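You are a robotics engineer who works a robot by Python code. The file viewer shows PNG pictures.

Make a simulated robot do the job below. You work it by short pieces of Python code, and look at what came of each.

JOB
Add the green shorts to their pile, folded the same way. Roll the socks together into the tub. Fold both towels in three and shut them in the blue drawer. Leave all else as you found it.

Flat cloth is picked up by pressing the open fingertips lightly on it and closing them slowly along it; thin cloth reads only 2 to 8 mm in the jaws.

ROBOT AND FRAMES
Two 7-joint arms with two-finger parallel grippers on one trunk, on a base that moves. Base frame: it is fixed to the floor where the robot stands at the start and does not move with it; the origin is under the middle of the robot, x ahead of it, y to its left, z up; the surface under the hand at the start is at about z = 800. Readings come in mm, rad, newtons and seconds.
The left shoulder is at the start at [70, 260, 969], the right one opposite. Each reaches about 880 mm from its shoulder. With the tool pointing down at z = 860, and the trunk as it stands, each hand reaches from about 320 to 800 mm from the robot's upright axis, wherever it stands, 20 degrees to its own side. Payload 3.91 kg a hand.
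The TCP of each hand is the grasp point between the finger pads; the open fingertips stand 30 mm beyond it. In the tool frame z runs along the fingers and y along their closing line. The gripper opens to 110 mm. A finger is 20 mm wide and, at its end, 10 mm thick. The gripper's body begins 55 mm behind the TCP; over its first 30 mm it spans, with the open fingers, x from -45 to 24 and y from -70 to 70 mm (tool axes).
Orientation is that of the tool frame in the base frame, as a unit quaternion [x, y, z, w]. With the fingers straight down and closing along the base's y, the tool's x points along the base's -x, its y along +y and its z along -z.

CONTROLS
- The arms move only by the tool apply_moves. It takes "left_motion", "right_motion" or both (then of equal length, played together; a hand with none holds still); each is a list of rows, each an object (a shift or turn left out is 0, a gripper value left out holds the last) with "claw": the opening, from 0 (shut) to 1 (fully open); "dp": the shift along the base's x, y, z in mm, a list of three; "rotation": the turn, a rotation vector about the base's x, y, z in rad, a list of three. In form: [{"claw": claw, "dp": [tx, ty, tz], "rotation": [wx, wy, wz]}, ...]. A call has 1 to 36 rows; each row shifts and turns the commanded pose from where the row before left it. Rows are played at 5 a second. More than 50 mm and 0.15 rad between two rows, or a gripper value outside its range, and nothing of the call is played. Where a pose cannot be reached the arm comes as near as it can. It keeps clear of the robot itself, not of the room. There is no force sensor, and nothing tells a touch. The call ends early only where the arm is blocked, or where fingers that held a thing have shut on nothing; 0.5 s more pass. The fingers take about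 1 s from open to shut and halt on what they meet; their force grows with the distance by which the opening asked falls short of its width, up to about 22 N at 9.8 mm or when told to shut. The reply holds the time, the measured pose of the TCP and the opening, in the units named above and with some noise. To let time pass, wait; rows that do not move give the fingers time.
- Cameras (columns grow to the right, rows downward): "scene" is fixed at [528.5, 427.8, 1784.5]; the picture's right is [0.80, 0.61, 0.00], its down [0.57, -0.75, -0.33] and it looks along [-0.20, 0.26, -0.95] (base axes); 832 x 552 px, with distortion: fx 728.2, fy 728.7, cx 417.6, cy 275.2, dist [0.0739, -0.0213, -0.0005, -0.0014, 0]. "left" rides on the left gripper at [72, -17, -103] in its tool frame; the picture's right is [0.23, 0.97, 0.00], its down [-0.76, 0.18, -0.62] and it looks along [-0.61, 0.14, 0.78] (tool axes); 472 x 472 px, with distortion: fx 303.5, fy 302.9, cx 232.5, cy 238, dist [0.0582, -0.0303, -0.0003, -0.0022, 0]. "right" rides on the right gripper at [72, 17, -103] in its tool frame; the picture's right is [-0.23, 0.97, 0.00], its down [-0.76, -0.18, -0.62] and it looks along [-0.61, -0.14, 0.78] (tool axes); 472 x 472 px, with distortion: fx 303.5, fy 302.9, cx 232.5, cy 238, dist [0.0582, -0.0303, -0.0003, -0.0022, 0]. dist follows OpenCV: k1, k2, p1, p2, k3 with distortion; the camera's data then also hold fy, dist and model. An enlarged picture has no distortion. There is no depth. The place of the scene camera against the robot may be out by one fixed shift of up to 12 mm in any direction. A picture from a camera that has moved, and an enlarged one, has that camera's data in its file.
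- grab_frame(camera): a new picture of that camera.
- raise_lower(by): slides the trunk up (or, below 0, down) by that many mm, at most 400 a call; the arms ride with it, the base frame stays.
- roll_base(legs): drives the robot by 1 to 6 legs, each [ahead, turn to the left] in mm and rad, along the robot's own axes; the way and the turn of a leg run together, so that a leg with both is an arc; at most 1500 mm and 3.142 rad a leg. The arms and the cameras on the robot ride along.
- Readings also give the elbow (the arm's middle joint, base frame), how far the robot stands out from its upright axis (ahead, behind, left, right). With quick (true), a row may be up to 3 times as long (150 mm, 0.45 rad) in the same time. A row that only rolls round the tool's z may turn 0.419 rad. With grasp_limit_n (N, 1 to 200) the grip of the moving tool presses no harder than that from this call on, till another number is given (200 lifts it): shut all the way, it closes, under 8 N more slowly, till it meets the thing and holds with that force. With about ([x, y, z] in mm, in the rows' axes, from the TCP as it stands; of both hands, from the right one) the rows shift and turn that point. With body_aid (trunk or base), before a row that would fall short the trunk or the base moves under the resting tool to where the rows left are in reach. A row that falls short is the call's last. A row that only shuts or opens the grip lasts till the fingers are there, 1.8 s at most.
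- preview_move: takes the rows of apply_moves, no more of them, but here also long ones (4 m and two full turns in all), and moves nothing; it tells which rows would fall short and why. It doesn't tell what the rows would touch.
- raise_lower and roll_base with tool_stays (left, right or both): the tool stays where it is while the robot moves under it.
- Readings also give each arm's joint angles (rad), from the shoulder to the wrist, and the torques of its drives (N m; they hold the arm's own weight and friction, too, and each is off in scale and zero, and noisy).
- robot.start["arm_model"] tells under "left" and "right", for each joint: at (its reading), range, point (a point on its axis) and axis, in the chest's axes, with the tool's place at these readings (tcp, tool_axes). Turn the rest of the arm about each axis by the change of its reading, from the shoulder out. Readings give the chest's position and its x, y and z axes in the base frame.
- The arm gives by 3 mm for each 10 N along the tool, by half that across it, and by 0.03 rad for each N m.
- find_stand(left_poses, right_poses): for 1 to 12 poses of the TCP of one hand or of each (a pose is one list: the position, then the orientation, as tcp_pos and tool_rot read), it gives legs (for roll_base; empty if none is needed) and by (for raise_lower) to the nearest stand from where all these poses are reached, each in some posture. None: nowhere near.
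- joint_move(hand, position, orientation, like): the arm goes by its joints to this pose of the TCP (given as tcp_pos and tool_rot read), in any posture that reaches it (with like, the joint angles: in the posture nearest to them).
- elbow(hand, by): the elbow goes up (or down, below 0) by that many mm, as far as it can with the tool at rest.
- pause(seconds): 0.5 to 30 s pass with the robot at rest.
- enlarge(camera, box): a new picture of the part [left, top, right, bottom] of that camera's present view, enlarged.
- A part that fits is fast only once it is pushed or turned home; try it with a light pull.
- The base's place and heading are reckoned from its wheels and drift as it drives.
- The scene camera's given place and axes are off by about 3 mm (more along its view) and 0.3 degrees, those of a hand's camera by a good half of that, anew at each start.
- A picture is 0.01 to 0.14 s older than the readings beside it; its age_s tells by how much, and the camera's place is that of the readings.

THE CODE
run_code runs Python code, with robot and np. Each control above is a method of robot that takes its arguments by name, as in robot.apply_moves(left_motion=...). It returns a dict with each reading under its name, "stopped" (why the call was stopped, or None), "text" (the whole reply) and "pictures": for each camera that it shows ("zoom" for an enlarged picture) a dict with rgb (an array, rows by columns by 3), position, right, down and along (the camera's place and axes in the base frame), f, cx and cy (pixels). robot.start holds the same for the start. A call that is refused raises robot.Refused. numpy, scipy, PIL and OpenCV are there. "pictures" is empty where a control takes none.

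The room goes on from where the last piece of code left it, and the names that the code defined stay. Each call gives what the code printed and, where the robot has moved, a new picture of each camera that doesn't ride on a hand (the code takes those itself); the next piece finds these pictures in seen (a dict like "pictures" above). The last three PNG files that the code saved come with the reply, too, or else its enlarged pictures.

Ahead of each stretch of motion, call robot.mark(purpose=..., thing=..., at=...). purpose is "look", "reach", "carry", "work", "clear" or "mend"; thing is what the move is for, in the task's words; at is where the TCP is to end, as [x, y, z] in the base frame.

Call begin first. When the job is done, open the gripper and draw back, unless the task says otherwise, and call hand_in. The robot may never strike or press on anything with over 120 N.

Request:
begin()

```text
The code runs in /workdir/runs/start0.
time_s: 0.0
left_tcp_pos: [385.2, 506.8, 962.8]
left_tool_rot: [0.0, 1.0, -0.001, 0.0]
left_grip_width: 110.0
left_joint angles: [-0.117, 2.37, 0.175, 1.885, -1.272, 0.747, 2.124]
left_joint torques: [10.59, 15.96, 4.91, -3.64, 0.01, 0.08, -0.18]
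left_elbow: [132.0, 520.0, 1239.0]
right_tcp_pos: [456.7, 5.4, 1024.8]
right_tool_rot: [-0.001, 1.0, 0.0, 0.0]
right_grip_width: 110.0
right_joint angles: [2.737, -0.138, -2.349, 1.566, -0.487, 1.15, -2.81]
right_joint torques: [12.96, 7.55, 0.99, -6.06, -0.02, 0.05, -0.09]
right_elbow: [236.0, -186.0, 1302.0]
trunk travel left (down, up): [-479.0, 461.0]
robot x, y, heading: [-2.0, -1.1, 0.002]
stands out: [510.0, 280.0, 600.0, 320.0]
chest position: [0.1, 0.2, 969.0]
chest axes: [[1.0, 0.0, -0.0001], [0.0, 1.0, -0.0002], [0.0001, 0.0002, 1.0]]
at 0 s; pictures: scene
```

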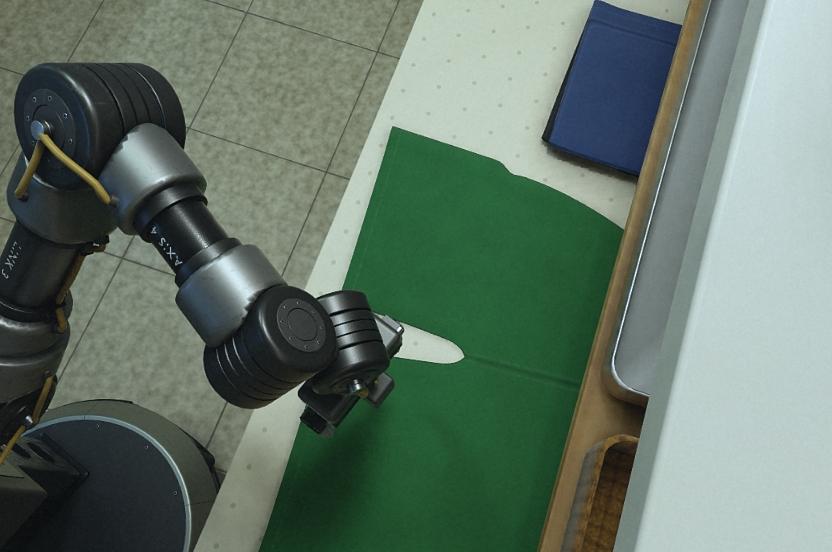

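```python
import json
from PIL import Image
print({k:(v if k not in('pictures','arm_model','text') else '...') for k,v in robot.start.items()})
print(robot.start['arm_model'])
def save(p,name):
    Image.fromarray(p['rgb']).save(name)
def info(p):
    return {k:(v if k!='rgb' else v.shape) for k,v in p.items()}
P={}
for c in ['left','right','scene']:
    r=robot.grab_frame(camera=c)
    p=r['pictures'][c]; P[c]=p
    print(info(p))
    im=Image.fromarray(p['rgb']); im=im.resize((im.width*2,im.height*2),Image.LANCZOS); im.save(c+'0.png')
print(r['text'])
```

```text
{'stopped': None, 'text': '...', 'time_s': 0.0, 'left_tcp_pos': [385.2, 506.8, 962.8], 'left_tool_rot': [0.0, 1.0, -0.001, 0.0], 'left_grip_width': 110.0, 'left_joint angles': [-0.117, 2.37, 0.175, 1.885, -1.272, 0.747, 2.124], 'left_joint torques': [10.59, 15.96, 4.91, -3.64, 0.01, 0.08, -0.18], 'left_elbow': [132.0, 520.0, 1239.0], 'right_tcp_pos': [456.7, 5.4, 1024.8], 'right_tool_rot': [-0.001, 1.0, 0.0, 0.0], 'right_grip_width': 110.0, 'right_joint angles': [2.737, -0.138, -2.349, 1.566, -0.487, 1.15, -2.81], 'right_joint torques': [12.96, 7.55, 0.99, -6.06, -0.02, 0.05, -0.09], 'right_elbow': [236.0, -186.0, 1302.0], 'trunk travel left (down, up)': [-479.0, 461.0], 'robot x, y, heading': [-2.0, -1.1, 0.002], 'stands out': [510.0, 280.0, 600.0, 320.0], 'chest position': [0.1, 0.2, 969.0], 'chest axes': [[1.0, 0.0, -0.0001], [0.0, 1.0, -0.0002], [0.0001, 0.0002, 1.0]], 'pictures': '...', 'arm_model': '...'}
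{'left': {'at': [-0.11641, 2.37016, 0.17418, 1.88513, -1.27269, 0.74683, 2.12494], 'range': [[-1.15192, 2.96706], [-0.40143, 2.56563], [-2.56563, 2.56563], [0.03491, 2.51327], [-1.46608, 1.46608], [-2.00713, 2.00713], [-3.00197, 3.00197]], 'point': [[69.9, 187.6, 0.1], [69.9, 259.9, 0.1], [79.3, 339.0, 81.0], [132.1, 519.8, 269.8], [357.1, 461.8, 241.0], [384.9, 506.5, 184.1], [384.9, 506.5, 129.1]], 'axis': [[0.0, -1.0, -0.0002], [0.9933, 0.0, -0.116], [-0.0832, -0.697, -0.7122], [0.0925, 0.7062, -0.702], [-0.3859, -0.6245, -0.6791], [-0.8503, 0.5263, -0.0009], [-0.0005, 0.0008, 1.0]], 'slides': [False, False, False, False, False, False, False], 'tcp': [385.0, 506.3, -5.9], 'tool_axes': [[-1.0, 0.0002, -0.0005], [0.0002, 1.0, -0.0008], [0.0005, -0.0008, -1.0]]}, 'right': {'at': [2.73703, -0.13858, -2.34904, 1.56486, -0.48712, 1.14947, -2.80911], 'range': [[-1.15192, 2.96706], [-0.40143, 2.56563], [-2.56563, 2.56563], [0.03491, 2.51327], [-1.46608, 1.46608], [-2.00713, 2.00713], [-3.00197, 3.00197]], 'point': [[69.9, -188.0, 0.0], [69.9, -260.4, 0.0], [114.1, -244.7, 103.4], [236.2, -186.3, 333.2], [389.5, -18.3, 277.7], [456.4, 4.9, 246.0], [456.4, 4.9, 191.0]], 'axis': [[0.0, -1.0, -0.0002], [0.9193, 0.0001, -0.3935], [0.3897, 0.1379, 0.9105], [-0.6928, 0.6953, 0.1912], [0.3861, 0.1337, 0.9127], [-0.3272, 0.945, 0.0], [0.0004, 0.0001, -1.0]], 'slides': [False, False, False, False, False, False, False], 'tcp': [456.4, 4.9, 56.0], 'tool_axes': [[-1.0, -0.0009, -0.0004], [-0.0009, 1.0, 0.0001], [0.0004, 0.0001, -1.0]]}}
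{'position': array([ 313.2,  489.6, 1066.2]), 'right': array([-2.274e-01,  9.738e-01,  1.000e-04]), 'down': array([0.7613, 0.1777, 0.6236]), 'along': array([ 0.6073,  0.1418, -0.7818]), 'f': 303.5, 'cx': 232.5, 'cy': 238.0, 'fy': 302.9, 'dist': array([ 0.0582, -0.0303, -0.0003, -0.0022,  0.    ]), 'model': 'radial', 'age_s': 0.128, 'rgb': (472, 472, 3)}
{'position': array([ 384.2,   22. , 1127.7]), 'right': array([0.2262, 0.9741, 0.0011]), 'down': array([ 0.7615, -0.1776,  0.6234]), 'along': array([ 0.6074, -0.1402, -0.7819]), 'f': 303.5, 'cx': 232.5, 'cy': 238.0, 'fy': 302.9, 'dist': array([ 0.0582, -0.0303, -0.0003, -0.0022,  0.    ]), 'model': 'radial', 'age_s': 0.104, 'rgb': (472, 472, 3)}
{'position': array([ 528.5,  427.8, 1784.5]), 'right': array([0.796 , 0.6053, 0.    ]), 'down': array([ 0.5724, -0.7528, -0.325 ]), 'along': array([-0.1967,  0.2587, -0.9457]), 'f': 728.2, 'cx': 417.6, 'cy': 275.2, 'fy': 728.7, 'dist': array([ 0.0739, -0.0213, -0.0005, -0.0014,  0.    ]), 'model': 'radial', 'age_s': 0.122, 'rgb': (552, 832, 3)}
taken
at 0 s; pictures: left0.png, right0.png, scene0.png
```

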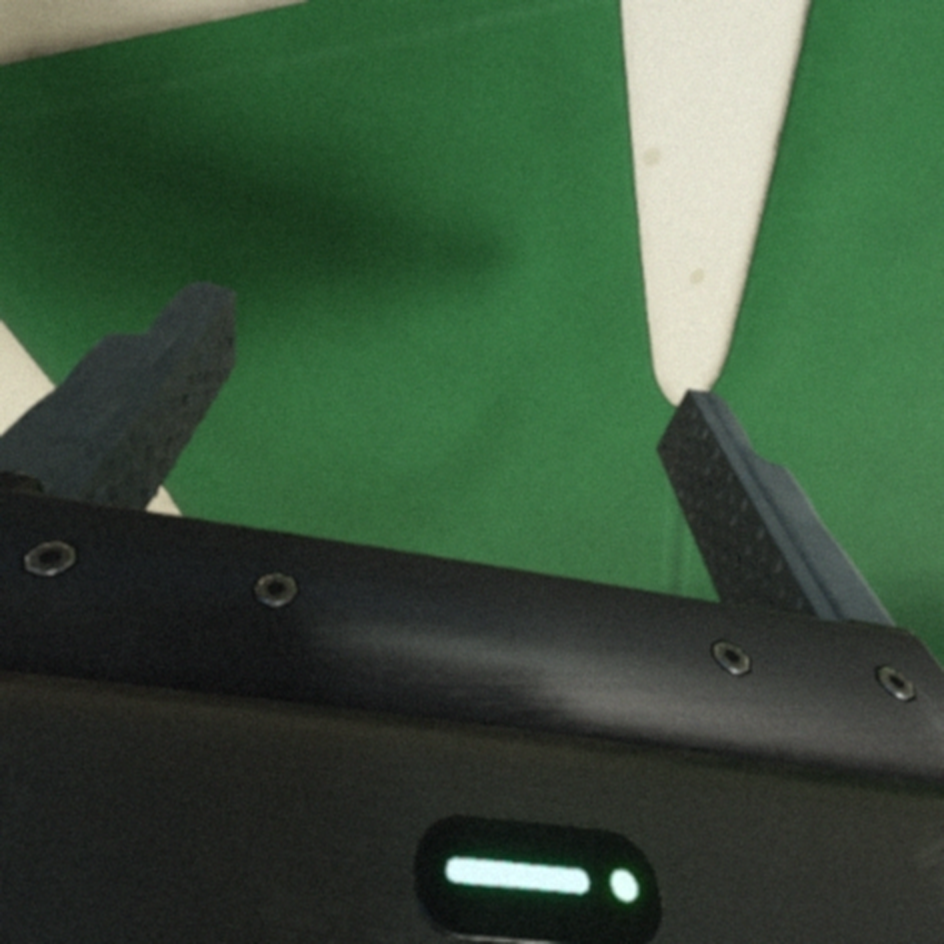

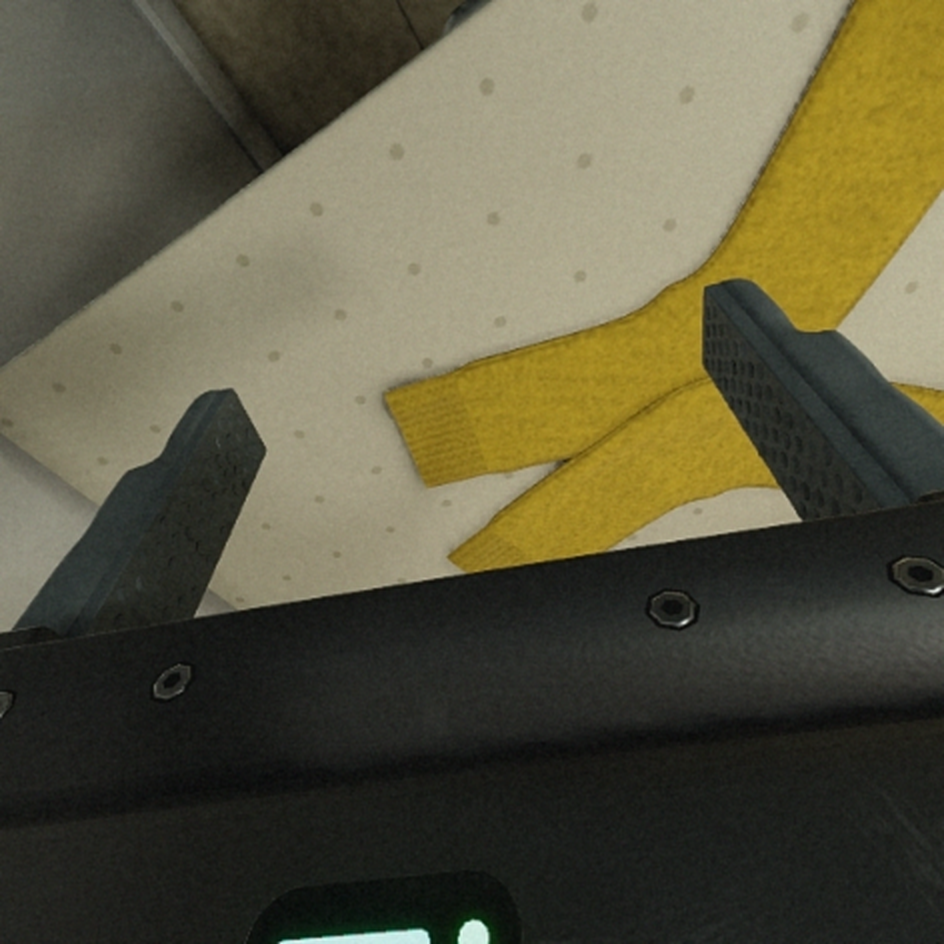

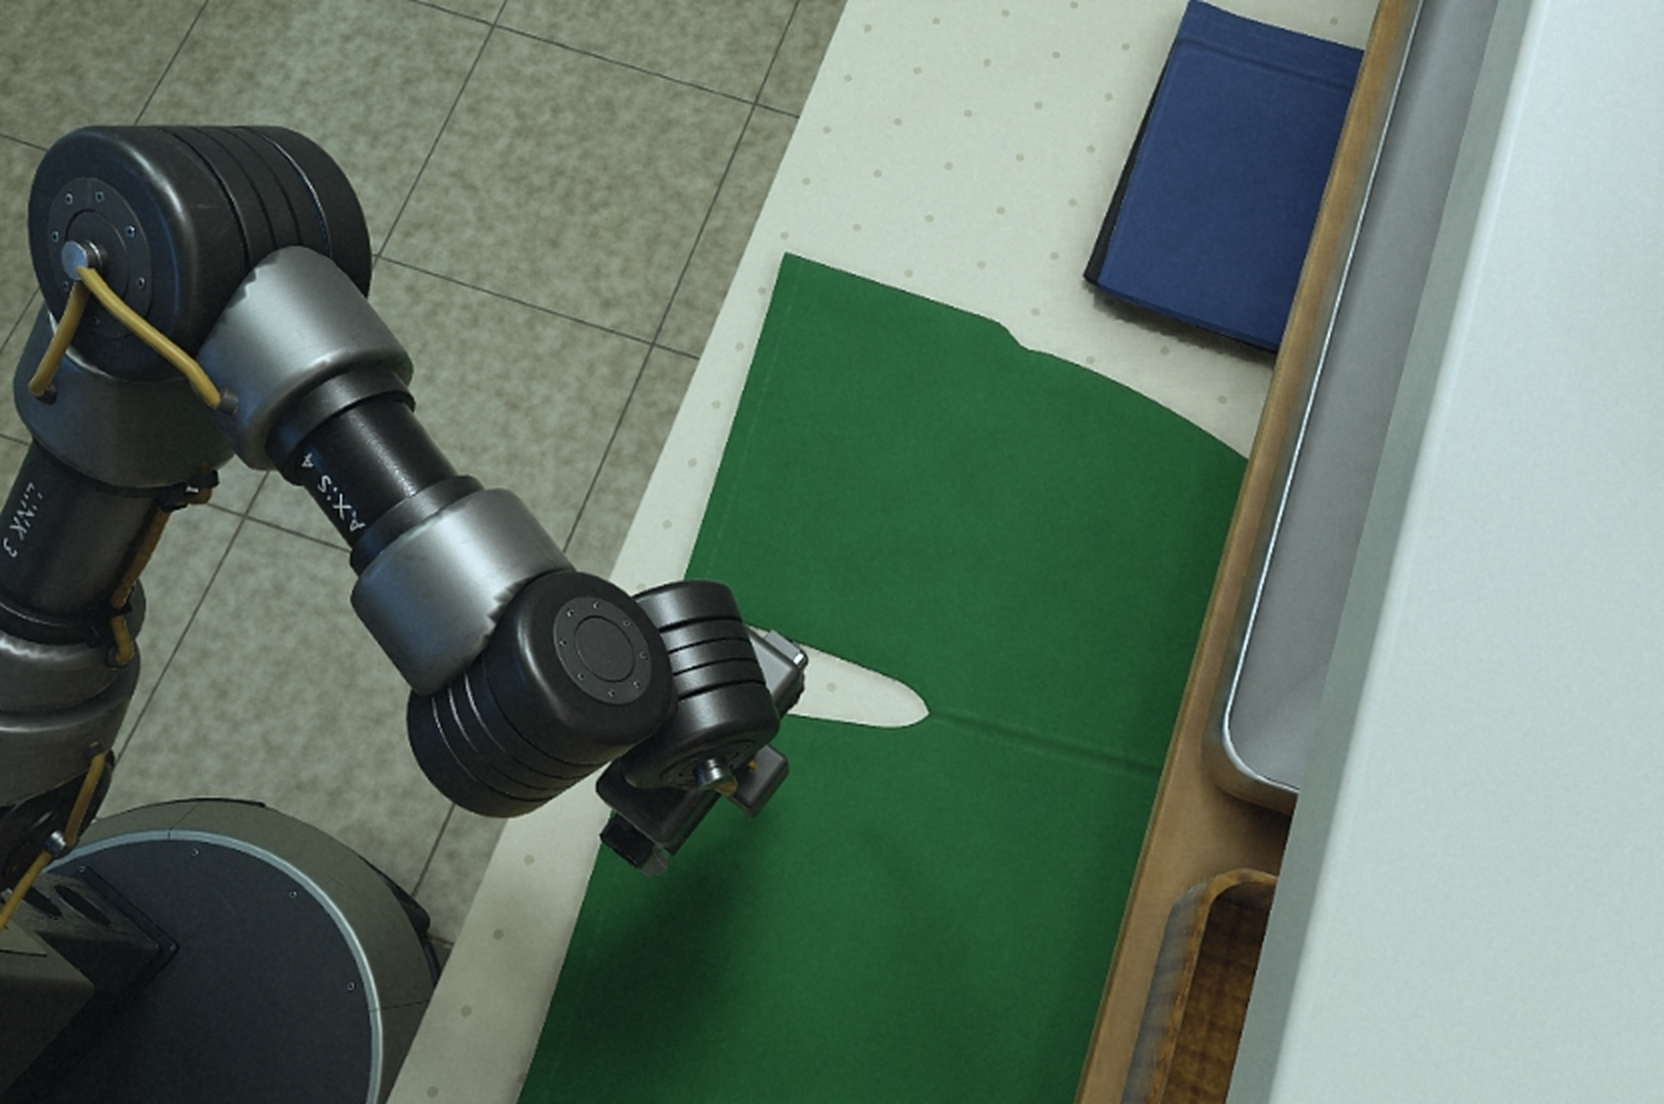

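```python
import cv2
from scipy.spatial.transform import Rotation as Rot
from PIL import ImageDraw
def Kd(p):
    K=np.array([[p['f'],0,p['cx']],[0,p.get('fy',p['f']),p['cy']],[0,0,1.]])
    d=np.array(p['dist'],float) if p.get('dist') is not None else np.zeros(5)
    return K,d
def Rm(p): return np.array([p['right'],p['down'],p['along']],float)
def ray(p,u,v):
    K,d=Kd(p)
    n=cv2.undistortPoints(np.array([[[u,v]]],float),K,d)[0,0]
    r=Rm(p).T@np.array([n[0],n[1],1.]); return r/np.linalg.norm(r)
def hit(p,u,v,z=800):
    r=ray(p,u,v); o=np.array(p['position'],float)
    return o+r*(z-o[2])/r[2]
def proj(p,X):
    X=np.atleast_2d(np.array(X,float)); K,d=Kd(p)
    c=(X-np.array(p['position']))@Rm(p).T
    x=c[:,0]/c[:,2]; y=c[:,1]/c[:,2]; r2=x*x+y*y
    k=1+d[0]*r2+d[1]*r2*r2+d[4]*r2**3
    xd=x*k+2*d[2]*x*y+d[3]*(r2+2*x*x); yd=y*k+d[2]*(r2+2*y*y)+2*d[3]*x*y
    uv=np.stack([K[0,0]*xd+K[0,2],K[1,1]*yd+K[1,2]],1)
    uv[(c[:,2]<=1)|(r2>1.6)]=-1e4
    return uv
def tri(obs):
    A=np.zeros((3,3));b=np.zeros(3)
    for p,u,v in obs:
        r=ray(p,u,v);M=np.eye(3)-np.outer(r,r);A+=M;b+=M@np.array(p['position'])
    X=np.linalg.solve(A,b)
    return X,[float(np.linalg.norm(np.cross(ray(p,u,v),X-p['position']))) for p,u,v in obs]
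def top(p,xr,yr,z=800,s=1.0,grid=100,name=None):
    # image up = +x, image left = +y
    xs=np.arange(xr[1],xr[0],-1/s); ys=np.arange(yr[1],yr[0],-1/s)
    Y,X=np.meshgrid(ys,xs)
    uv=proj(p,np.stack([X.ravel(),Y.ravel(),np.full(X.size,z)],1)).astype(np.float32)
    im=cv2.remap(p['rgb'],uv[:,0].reshape(X.shape),uv[:,1].reshape(X.shape),cv2.INTER_CUBIC)
    im=Image.fromarray(im)
    if grid:
        d=ImageDraw.Draw(im,'RGBA')
        for x in range(int(np.ceil(xr[0]/grid))*grid,int(xr[1])+1,grid):
            v=(xr[1]-x)*s; d.line([(0,v),(im.width,v)],fill=(255,0,0,90)); d.text((2,v+1),str(x),fill=(255,255,0))
        for y in range(int(np.ceil(yr[0]/grid))*grid,int(yr[1])+1,grid):
            u=(yr[1]-y)*s; d.line([(u,0),(u,im.height)],fill=(255,0,0,90)); d.text((u+2,2),str(y),fill=(255,255,0))
    if name: im.save(name)
    return im
top(P['scene'],(0,1000),(100,1400),name='a.png')
top(P['left'],(200,1000),(100,1000),name='b.png')
top(P['right'],(200,1100),(-600,500),name='c.png')
```

```text
at 0 s; pictures: a.png, b.png, c.png
```

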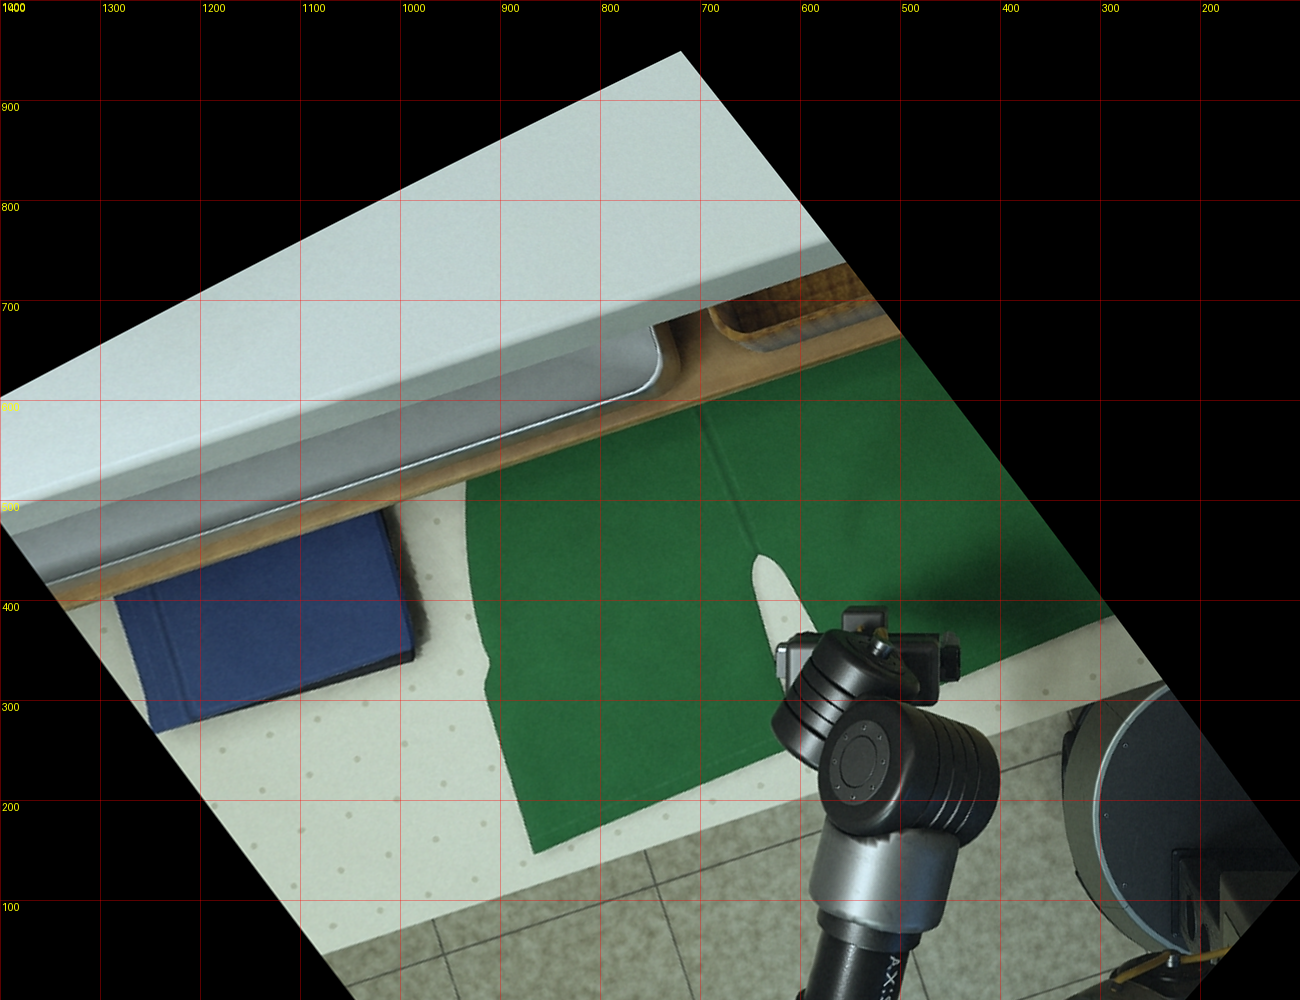

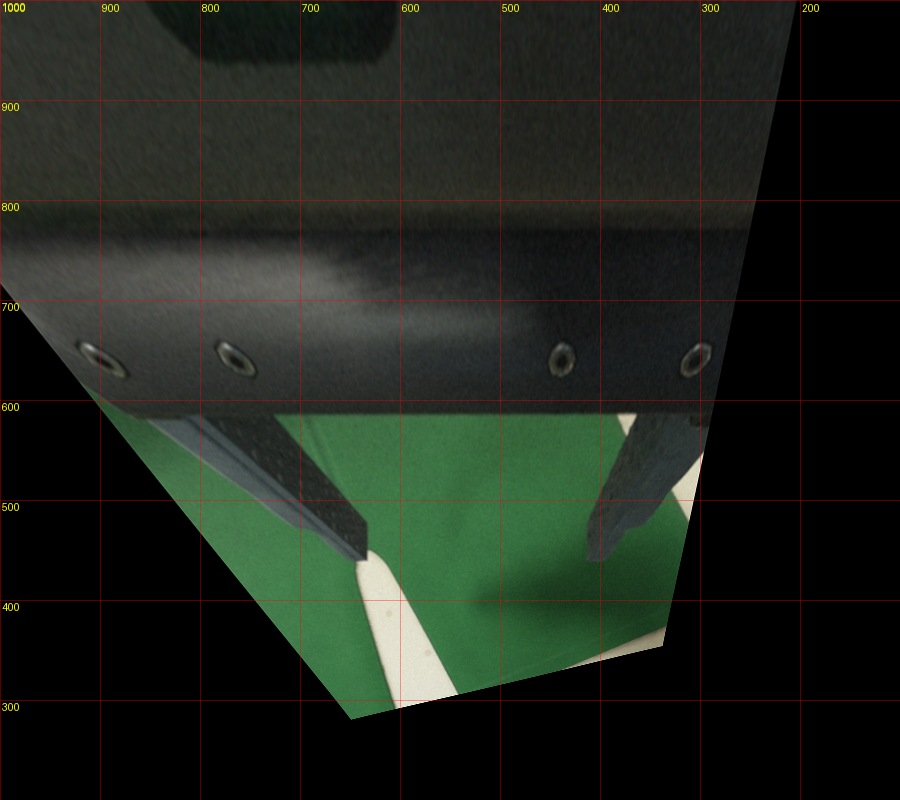

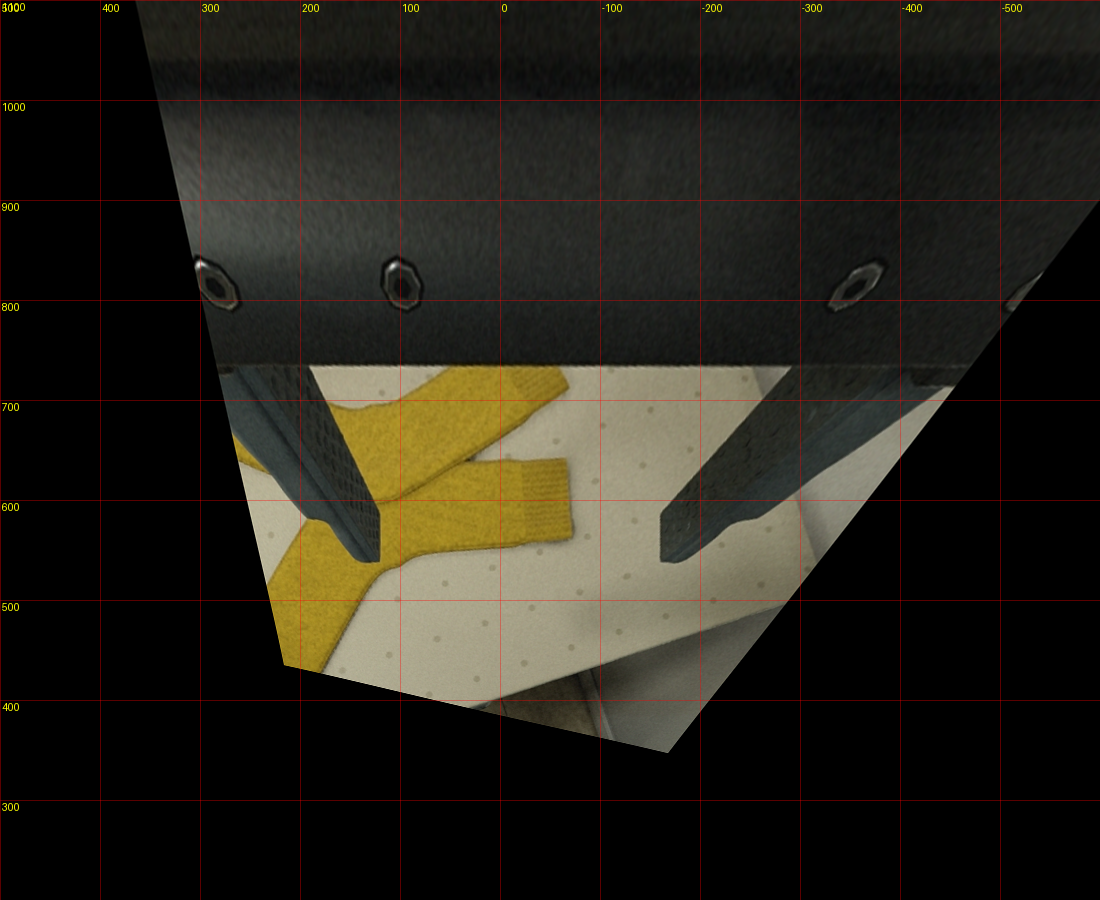

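```python
def zoom(cam,box,name):
    r=robot.enlarge(camera=cam,box=box); p=r['pictures']['zoom']; save(p,name); return p
z1=zoom('scene',[520,0,720,190],'a.png')
print(info(z1))
z2=zoom('scene',[520,330,760,552],'b.png')
z3=zoom('scene',[530,110,650,190],'c.png')
```

```text
{'position': array([ 528.5,  427.8, 1784.5]), 'right': array([0.796 , 0.6053, 0.    ]), 'down': array([ 0.5724, -0.7528, -0.325 ]), 'along': array([-0.1967,  0.2587, -0.9457]), 'f': 2133.9, 'cx': -171.0, 'cy': 796.6, 'age_s': 0.122, 'rgb': (550, 832, 3)}
at 0 s; pictures: a.png, b.png, c.png
```

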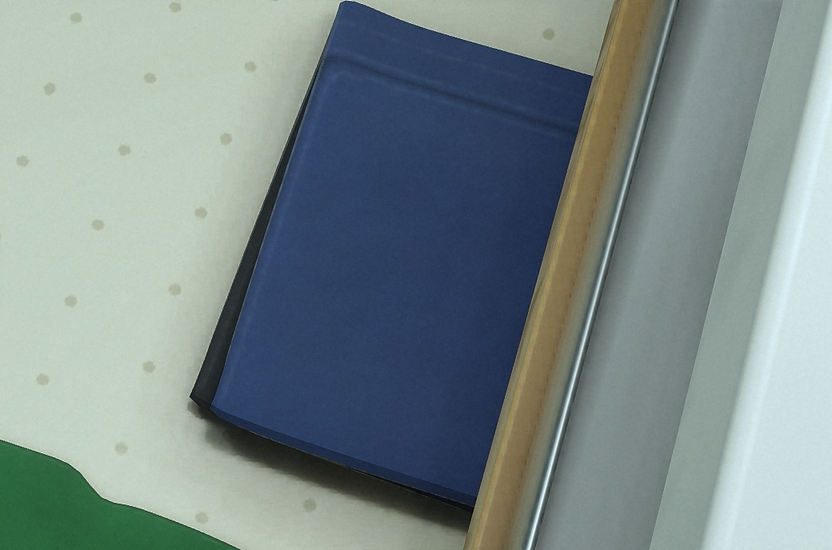

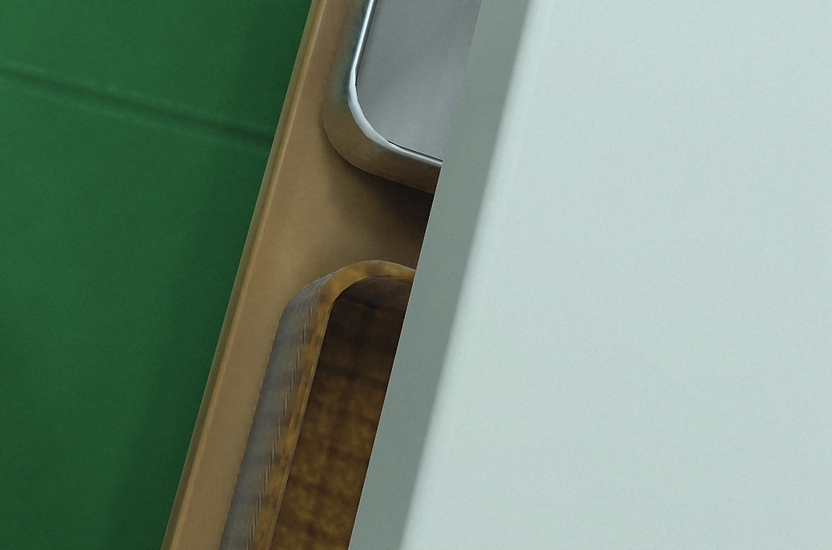

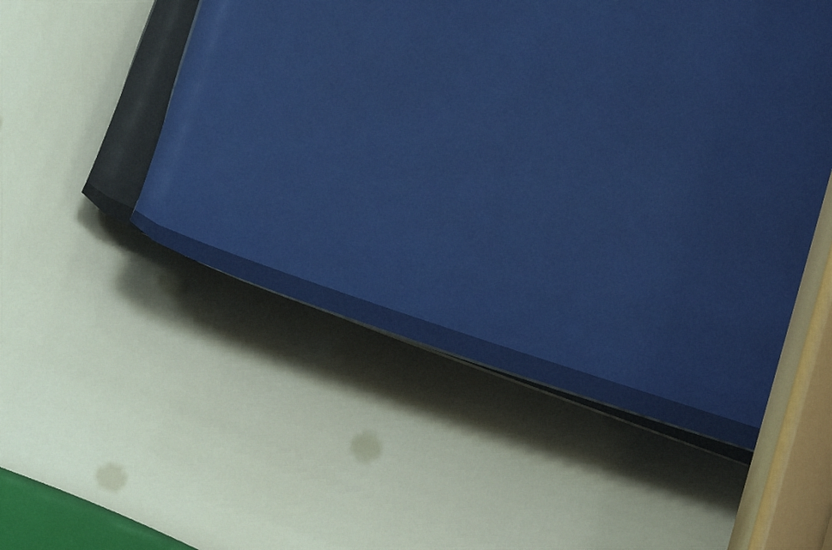

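```python
from scipy.spatial.transform import Slerp
R0=Rot.from_quat([0,1,0,0])
def ori(yaw=0,pitch=0,roll=0,spin=0):
    # degrees; pitch>0: fingers lean toward the yaw direction; roll>0 fingers lean to its left; spin about the tool's own axis
    return Rot.from_euler('z',yaw,degrees=True)*Rot.from_euler('y',-pitch,degrees=True)*Rot.from_euler('x',roll,degrees=True)*Rot.from_euler('z',spin,degrees=True)*R0
S={'last':robot.start}
CMD={h:[np.array(robot.start[h+'_tcp_pos'],float),Rot.from_quat(robot.start[h+'_tool_rot']),1.0] for h in('left','right')}
def sync(r,hands=('left','right')):
    for h in hands:
        CMD[h][0]=np.array(r[h+'_tcp_pos'],float);CMD[h][1]=Rot.from_quat(r[h+'_tool_rot'])
def show(r):
    S['last']=r
    print('t',r.get('time_s'),'stopped:',r.get('stopped'),'base',r.get('robot x, y, heading'),'chest z',r['chest position'][2])
    for h in('left','right'):
        R=Rot.from_quat(r[h+'_tool_rot']).as_matrix()
        print(' ',h,r[h+'_tcp_pos'],'z',R[:,2].round(2),'y',R[:,1].round(2),'w',r[h+'_grip_width'],'elb',r[h+'_elbow'],'q',np.round(r[h+'_joint angles'],2))
def plan(wps,step=45,rstep=0.14):
    # wps: list of dict(left=(pos,rot,claw),right=(...),n=rows); None keeps
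    hands=[h for h in('left','right') if any(h in w for w in wps)]
    cur={h:list(CMD[h]) for h in hands}; rows={h:[] for h in hands}
    for w in wps:
        n=w.get('n',1); tg={}
        for h in hands:
            t=list(w.get(h,(None,None,None)))+[None]*3
            p=cur[h][0] if t[0] is None else np.array(t[0],float)
            R=cur[h][1] if t[1] is None else t[1]
            c=cur[h][2] if t[2] is None else t[2]
            rv=(R*cur[h][1].inv()).as_rotvec()
            n=max(n,int(np.ceil(np.linalg.norm(p-cur[h][0])/w.get('step',step)-1e-6)),int(np.ceil(np.linalg.norm(rv)/w.get('rstep',rstep)-1e-6)))
            tg[h]=(p,R,c,rv)
        for h in hands:
            p,R,c,rv=tg[h]
            for i in range(n):
                rows[h].append({'dp':[float(a) for a in (p-cur[h][0])/n],'rotation':[float(a) for a in rv/n],'claw':float(np.clip(cur[h][2]+(c-cur[h][2])*(i+1)/n,0,1))})
            cur[h]=[p,R,c]
    return rows,cur
def prev(wps,**k):
    rows,cur=plan(wps,**k); n=len(next(iter(rows.values())))
    if n>36:
        rows,cur=plan([{kk:vv for kk,vv in w.items() if kk not in('n','step','rstep')} for w in wps],step=150,rstep=0.5)
    r=robot.preview_move(**{h+'_motion':v for h,v in rows.items()}); print('rows',n,r['text'][:900]); return r
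def go(wps,step=45,rstep=0.14,quiet=False,**kw):
    rows,cur=plan(wps,step,rstep); n=len(next(iter(rows.values())))
    for i in range(0,n,36):
        r=robot.apply_moves(**{h+'_motion':v[i:i+36] for h,v in rows.items()},**kw)
        if r['stopped'] or 'short' in r['text']:
            print('!!',r['text']); sync(r,rows.keys())
            for h in rows: CMD[h][2]=rows[h][min(i+35,n-1)]['claw']
            show(r); S['ok']=False; return r
    for h in cur: CMD[h]=cur[h]
    S['ok']=True; S['last']=r
    if not quiet: show(r)
    return r
ALL=[]
def snap(c,name=None,up=2,flip=False):
    p=robot.grab_frame(camera=c)['pictures'][c]; p['cam']=c; ALL.append(p)
    if name:
        im=Image.fromarray(p['rgb']); im=im.resize((int(im.width*up),int(im.height*up)),Image.LANCZOS)
        if flip: im=im.rotate(180)
        im.save(name)
    print('pic',len(ALL)-1,c,np.round(p['position']))
    return p
for c in P: P[c]['cam']=c; ALL.append(P[c])
w=[dict(left=([330,520,1130],ori(75,50)),right=([420,0,1150],ori(45,50)))]
r=prev(w); print(r.keys())
```

```text
rows 11 left hand would fall short: row 7, 8, 9, 10, 11 (row 7: joint 5, 7 at its end (1 is at the shoulder); short by 5.0 mm and 0.052 rad; another posture of the arm reaches the last pose; with body_aid the robot looks for a place from which the rows are in reach)
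right hand would fall short: row 6, 7, 8, 9, 10, 11 (row 6: joint 1, 7 at its end (1 is at the shoulder); short by 7.0 mm and 0.052 rad; another posture of the arm reaches the last pose; with body_aid the robot looks for a place from which the rows are in reach)
dict_keys(['stopped', 'text', 'left hand would fall short', 'right hand would fall short', 'pictures'])
at 0 s; pictures: scene
```

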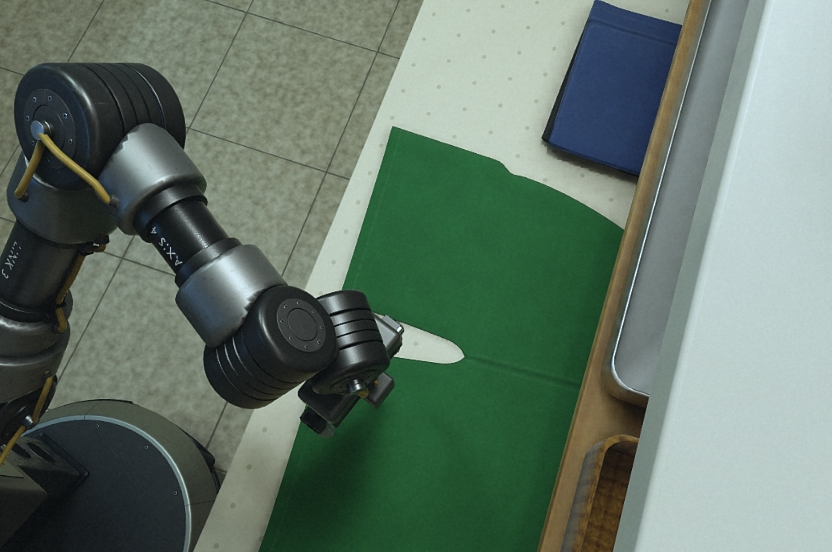

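```python
AM=robot.start['arm_model']
def fk(h,q,full=False):
    m=AM[h]; R=np.eye(3); t=np.zeros(3); pts=[];axs=[]
    for i in range(7):
        a=np.array(m['axis'][i]);a=a/np.linalg.norm(a);p=np.array(m['point'][i])
        pts.append(R@p+t);axs.append(R@a)
        th=q[i]-m['at'][i]
        Kx=np.array([[0,-a[2],a[1]],[a[2],0,-a[0]],[-a[1],a[0],0]])
        Ri=np.eye(3)+np.sin(th)*Kx+(1-np.cos(th))*Kx@Kx
        t=t+R@(p-Ri@p);R=R@Ri
    tcp=R@np.array(m['tcp'])+t; Rt=R@np.array(m['tool_axes']).T
    return (tcp,Rt,np.array(pts),np.array(axs)) if full else (tcp,Rt)
def chest(r=None):
    r=r or S['last']; return np.array(r['chest position'],float),np.array(r['chest axes'],float).T
def ik(h,pos,R,q0,ch=None,it=60,margin=0.0):
    c,Rc=ch or chest(); pt=Rc.T@(np.array(pos,float)-c); Rt=Rc.T@R.as_matrix()
    lo,hi=np.array(AM[h]['range']).T; lo=lo+margin;hi=hi-margin;q=np.clip(np.array(q0,float),lo,hi)
    for k in range(it):
        p,Rr,pts,axs=fk(h,q,True)
        e=np.r_[(pt-p)/300,Rot.from_matrix(Rt@Rr.T).as_rotvec()]
        if np.linalg.norm(e)<1e-3:break
        J=np.vstack([np.cross(axs,p-pts).T/300,axs.T])
        free=np.ones(7,bool)
        for _ in range(3):
            Jf=J*free; dq=Jf.T@np.linalg.solve(Jf@Jf.T+0.003*np.eye(6),e)
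            bad=((q<=lo+1e-6)&(dq<0))|((q>=hi-1e-6)&(dq>0))
            if not bad.any():break
            free&=~bad
        q=np.clip(q+dq*min(1,0.3/(np.abs(dq).max()+1e-9)),lo,hi)
    return q,float(np.linalg.norm(e[:3])*300),float(np.linalg.norm(e[3:]))
for h in AM:
    print(h,fk(h,AM[h]['at'])[0])
for l in [([300,600,1130],ori(45,55)),([250,650,1150],ori(60,55)),([250,650,1150],ori(0,30,45)),([200,700,1150],ori(80,60))]:
    prev([dict(left=l)])
for l in [([450,-100,1150],ori(0,55)),([420,-150,1150],ori(-30,55)),([400,-200,1150],ori(20,55))]:
    prev([dict(right=l)])
```

```text
left [385.  506.3  -5.9]
right [456.4   4.9  56. ]
rows 9 every row is in reach
rows 10 every row is in reach
rows 7 every row is in reach
rows 13 left hand would fall short: row 13 (row 13: joint 2, 5 at its end (1 is at the shoulder); short by 25.0 mm and 0.14 rad; another posture of the arm reaches the last pose; with body_aid the robot looks for a place from which the rows are in reach)
rows 7 every row is in reach
rows 8 right hand would fall short: row 8 (row 8: joint 1, 5 at its end (1 is at the shoulder); short by 16.0 mm and 0.087 rad; the last pose is in reach with the trunk moved by 50.0 mm; with body_aid the robot looks for a place from which the rows are in reach)
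rows 8 right hand would fall short: row 4, 5, 6, 7, 8 (row 4: joint 1, 7 at its end (1 is at the shoulder); short by 15.0 mm and 0.052 rad; another posture of the arm reaches the last pose; with body_aid the robot looks for a place from which the rows are in reach)
at 0 s; pictures: scene
```

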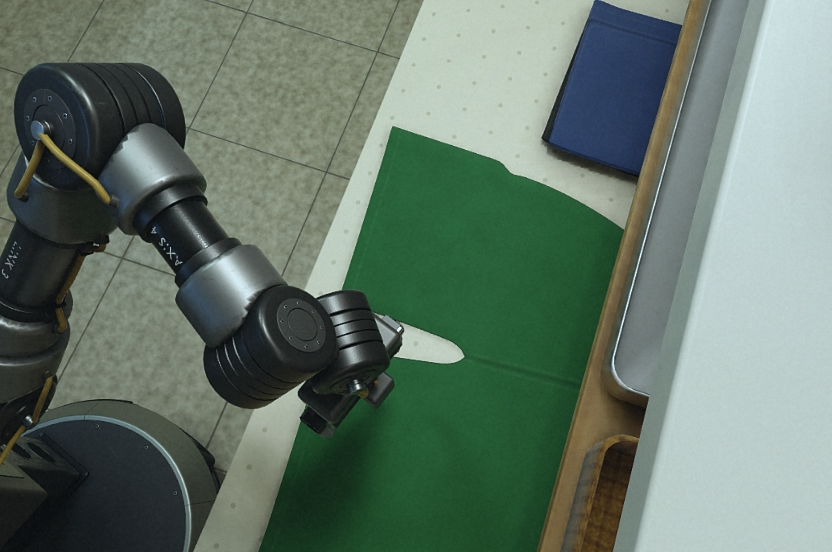

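```python
robot.mark(purpose='look',thing='towels, tub, blue drawer and the shelf over the table',at=[250,650,1150])
r=go([dict(left=([250,650,1150],ori(60,55)),right=([450,-100,1150],ori(0,55)))])
pl=snap('left','a.png',flip=True);pr=snap('right','b.png',flip=True)
```

```text
t 3.1 stopped: None base [-2.0, -1.1, 0.002] chest z 969.4
  left [250.0, 649.7, 1149.9] z [ 0.41  0.71 -0.57] y [-0.87  0.5   0.  ] w 110.0 elb [-85.0, 475.0, 1241.0] q [ 0.62  2.55 -0.14  2.06 -1.36  0.1   2.84]
  right [449.6, -99.3, 1150.0] z [ 0.82 -0.   -0.57] y [-0.  1. -0.] w 110.0 elb [149.0, -321.0, 1336.0] q [ 2.96  0.24 -1.95  2.07 -1.14  0.24 -2.91]
pic 3 left [ 202.  531. 1150.]
pic 4 right [ 323.  -83. 1150.]
at 3 s; pictures: scene, a.png, b.png
```

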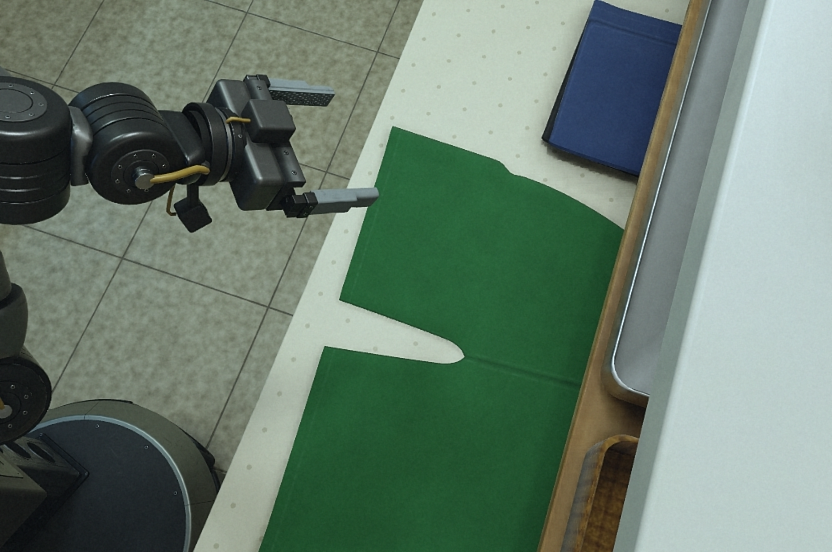

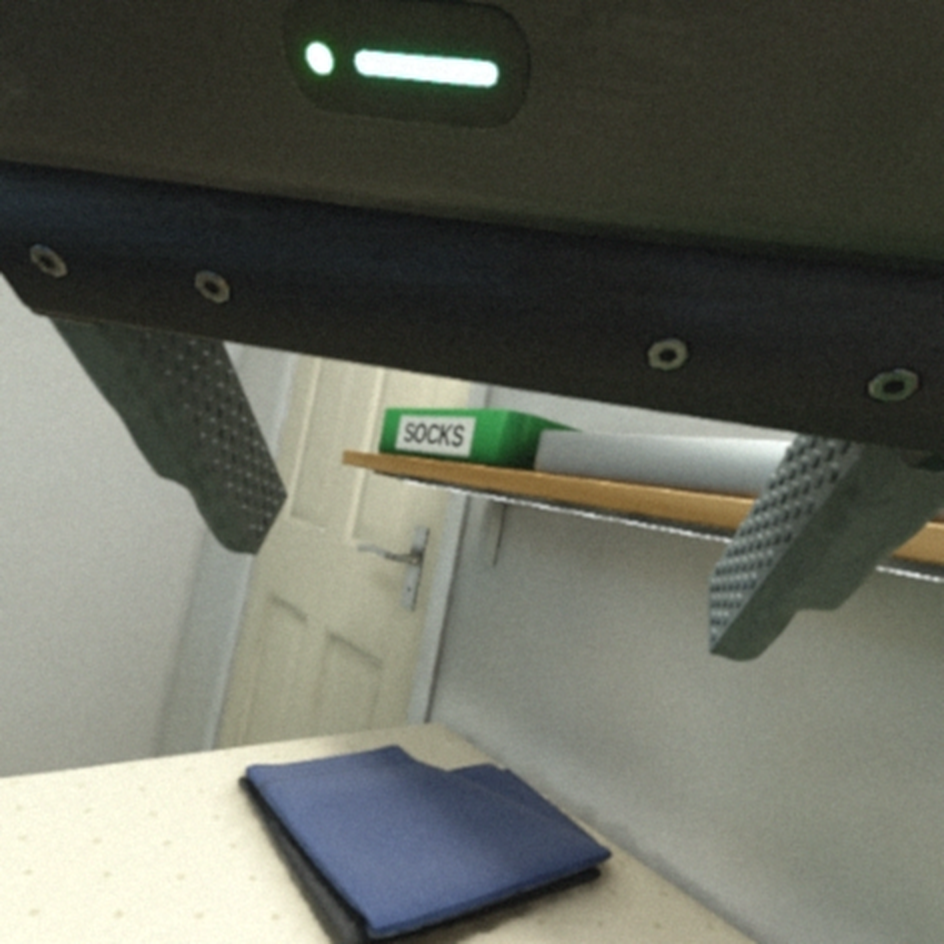

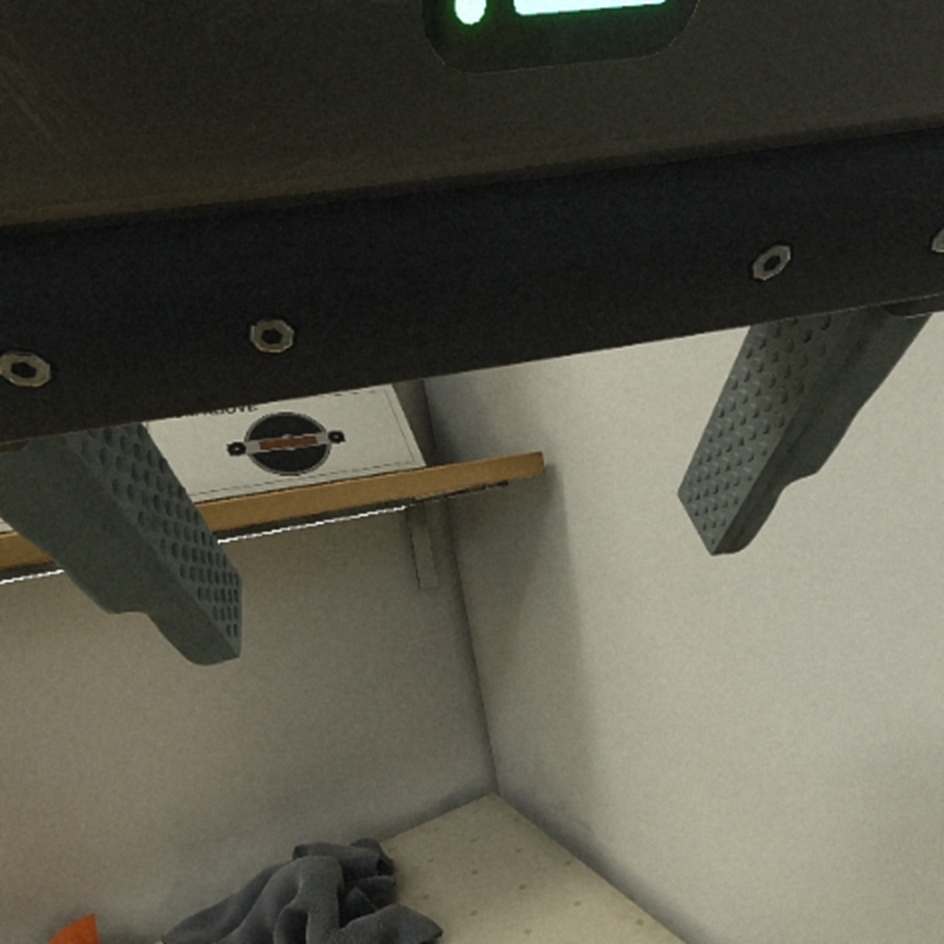

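```python
def F(u,v,up=2,W=472): # flipped upscaled pic coords -> raw
    return (W-(u+0.5)/up-0.5, W-(v+0.5)/up-0.5)
# table front edge from scene
ps=snap('scene')
e=[hit(ps,423,1),hit(ps,194,551),hit(P['right'],0,184),hit(P['right'],246,0)]
print(np.round(e))
TH=np.radians(18.2)
U=np.array([np.cos(TH),np.sin(TH),0]);V=np.array([-np.sin(TH),np.cos(TH),0]);Z=np.array([0,0,1.])
def T(X): X=np.array(X,float); return np.stack([X@U,X@V,X[...,2]],-1)
def B(u,v,z): return U*u+V*v+Z*z
print(T(e).round())
print('corner',T(hit(pr,*F(497,793))),T(hit(pl,*F(437,723))),T(hit(pl,*F(750,940))),T(hit(pl,*F(0,775))))
def hitu(p,a,b,u):
    r=ray(p,a,b);o=np.array(p['position']);return T(o+r*(u-o@U)/(r@U))
for u in(690,720,750):
    print(u,'scene edge',hitu(ps,690,0,u).round(),hitu(ps,538,551,u).round(),'L',hitu(pl,*F(343,451),u).round(),hitu(pl,*F(343,463),u).round(),'R',hitu(pr,*F(543,452),u).round(),hitu(pr,*F(543,472),u).round())
def zoomF(cam,box,name):
    l,t,r_,b=box
    r=robot.enlarge(camera=cam,box=[472-r_/2,472-b/2,472-l/2,472-t/2]); p=r['pictures']['zoom']; Image.fromarray(p['rgb']).rotate(180).resize((944,944),Image.LANCZOS).save(name); return p
zp=zoomF('left',[220,560,620,944],'a.png')
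zt=zoomF('left',[330,330,630,600],'b.png')
def topT(p,ur,vr,z=800,s=1.0,grid=100,name=None):
    q=dict(p); M=np.array([U,V,Z]); 
    for k in('position','right','down','along'): q[k]=M@np.array(p[k])
    return top(q,ur,vr,z,s,grid,name)
topT(pl,(500,1100),(700,1400),z=825,s=1.4,name='c.png')
```

```text
pic 5 scene [ 528.  428. 1784.]
[[  46. 1077.  800.]
 [ 322.  239.  800.]
 [ 497. -285.  800.]
 [ 393.   32.  800.]]
[[ 380. 1008.  800.]
 [ 381.  127.  800.]
 [ 383. -426.  800.]
 [ 383.  -92.  800.]]
corner [ 972.58918482 -466.02315611  800.        ] [ 976.1455647  1162.90724106  800.        ] [980.61036651 683.9039279  800.        ] [ 448.74684967 1173.35625901  800.        ]
690 scene edge [ 690.  565. 1432.] [ 690.  250. 1432.] L [ 690. 1083. 1173.] [ 690. 1077. 1159.] R [ 690. -441. 1174.] [ 690. -438. 1159.]
720 scene edge [ 720.  744. 1237.] [ 720.  255. 1237.] L [ 720. 1140. 1175.] [ 720. 1134. 1160.] R [ 720. -460. 1176.] [ 720. -456. 1159.]
750 scene edge [ 750.  923. 1043.] [ 750.  259. 1042.] L [ 750. 1198. 1177.] [ 750. 1192. 1161.] R [ 750. -480. 1178.] [ 750. -475. 1160.]
at 3 s; pictures: a.png, b.png, c.png
```

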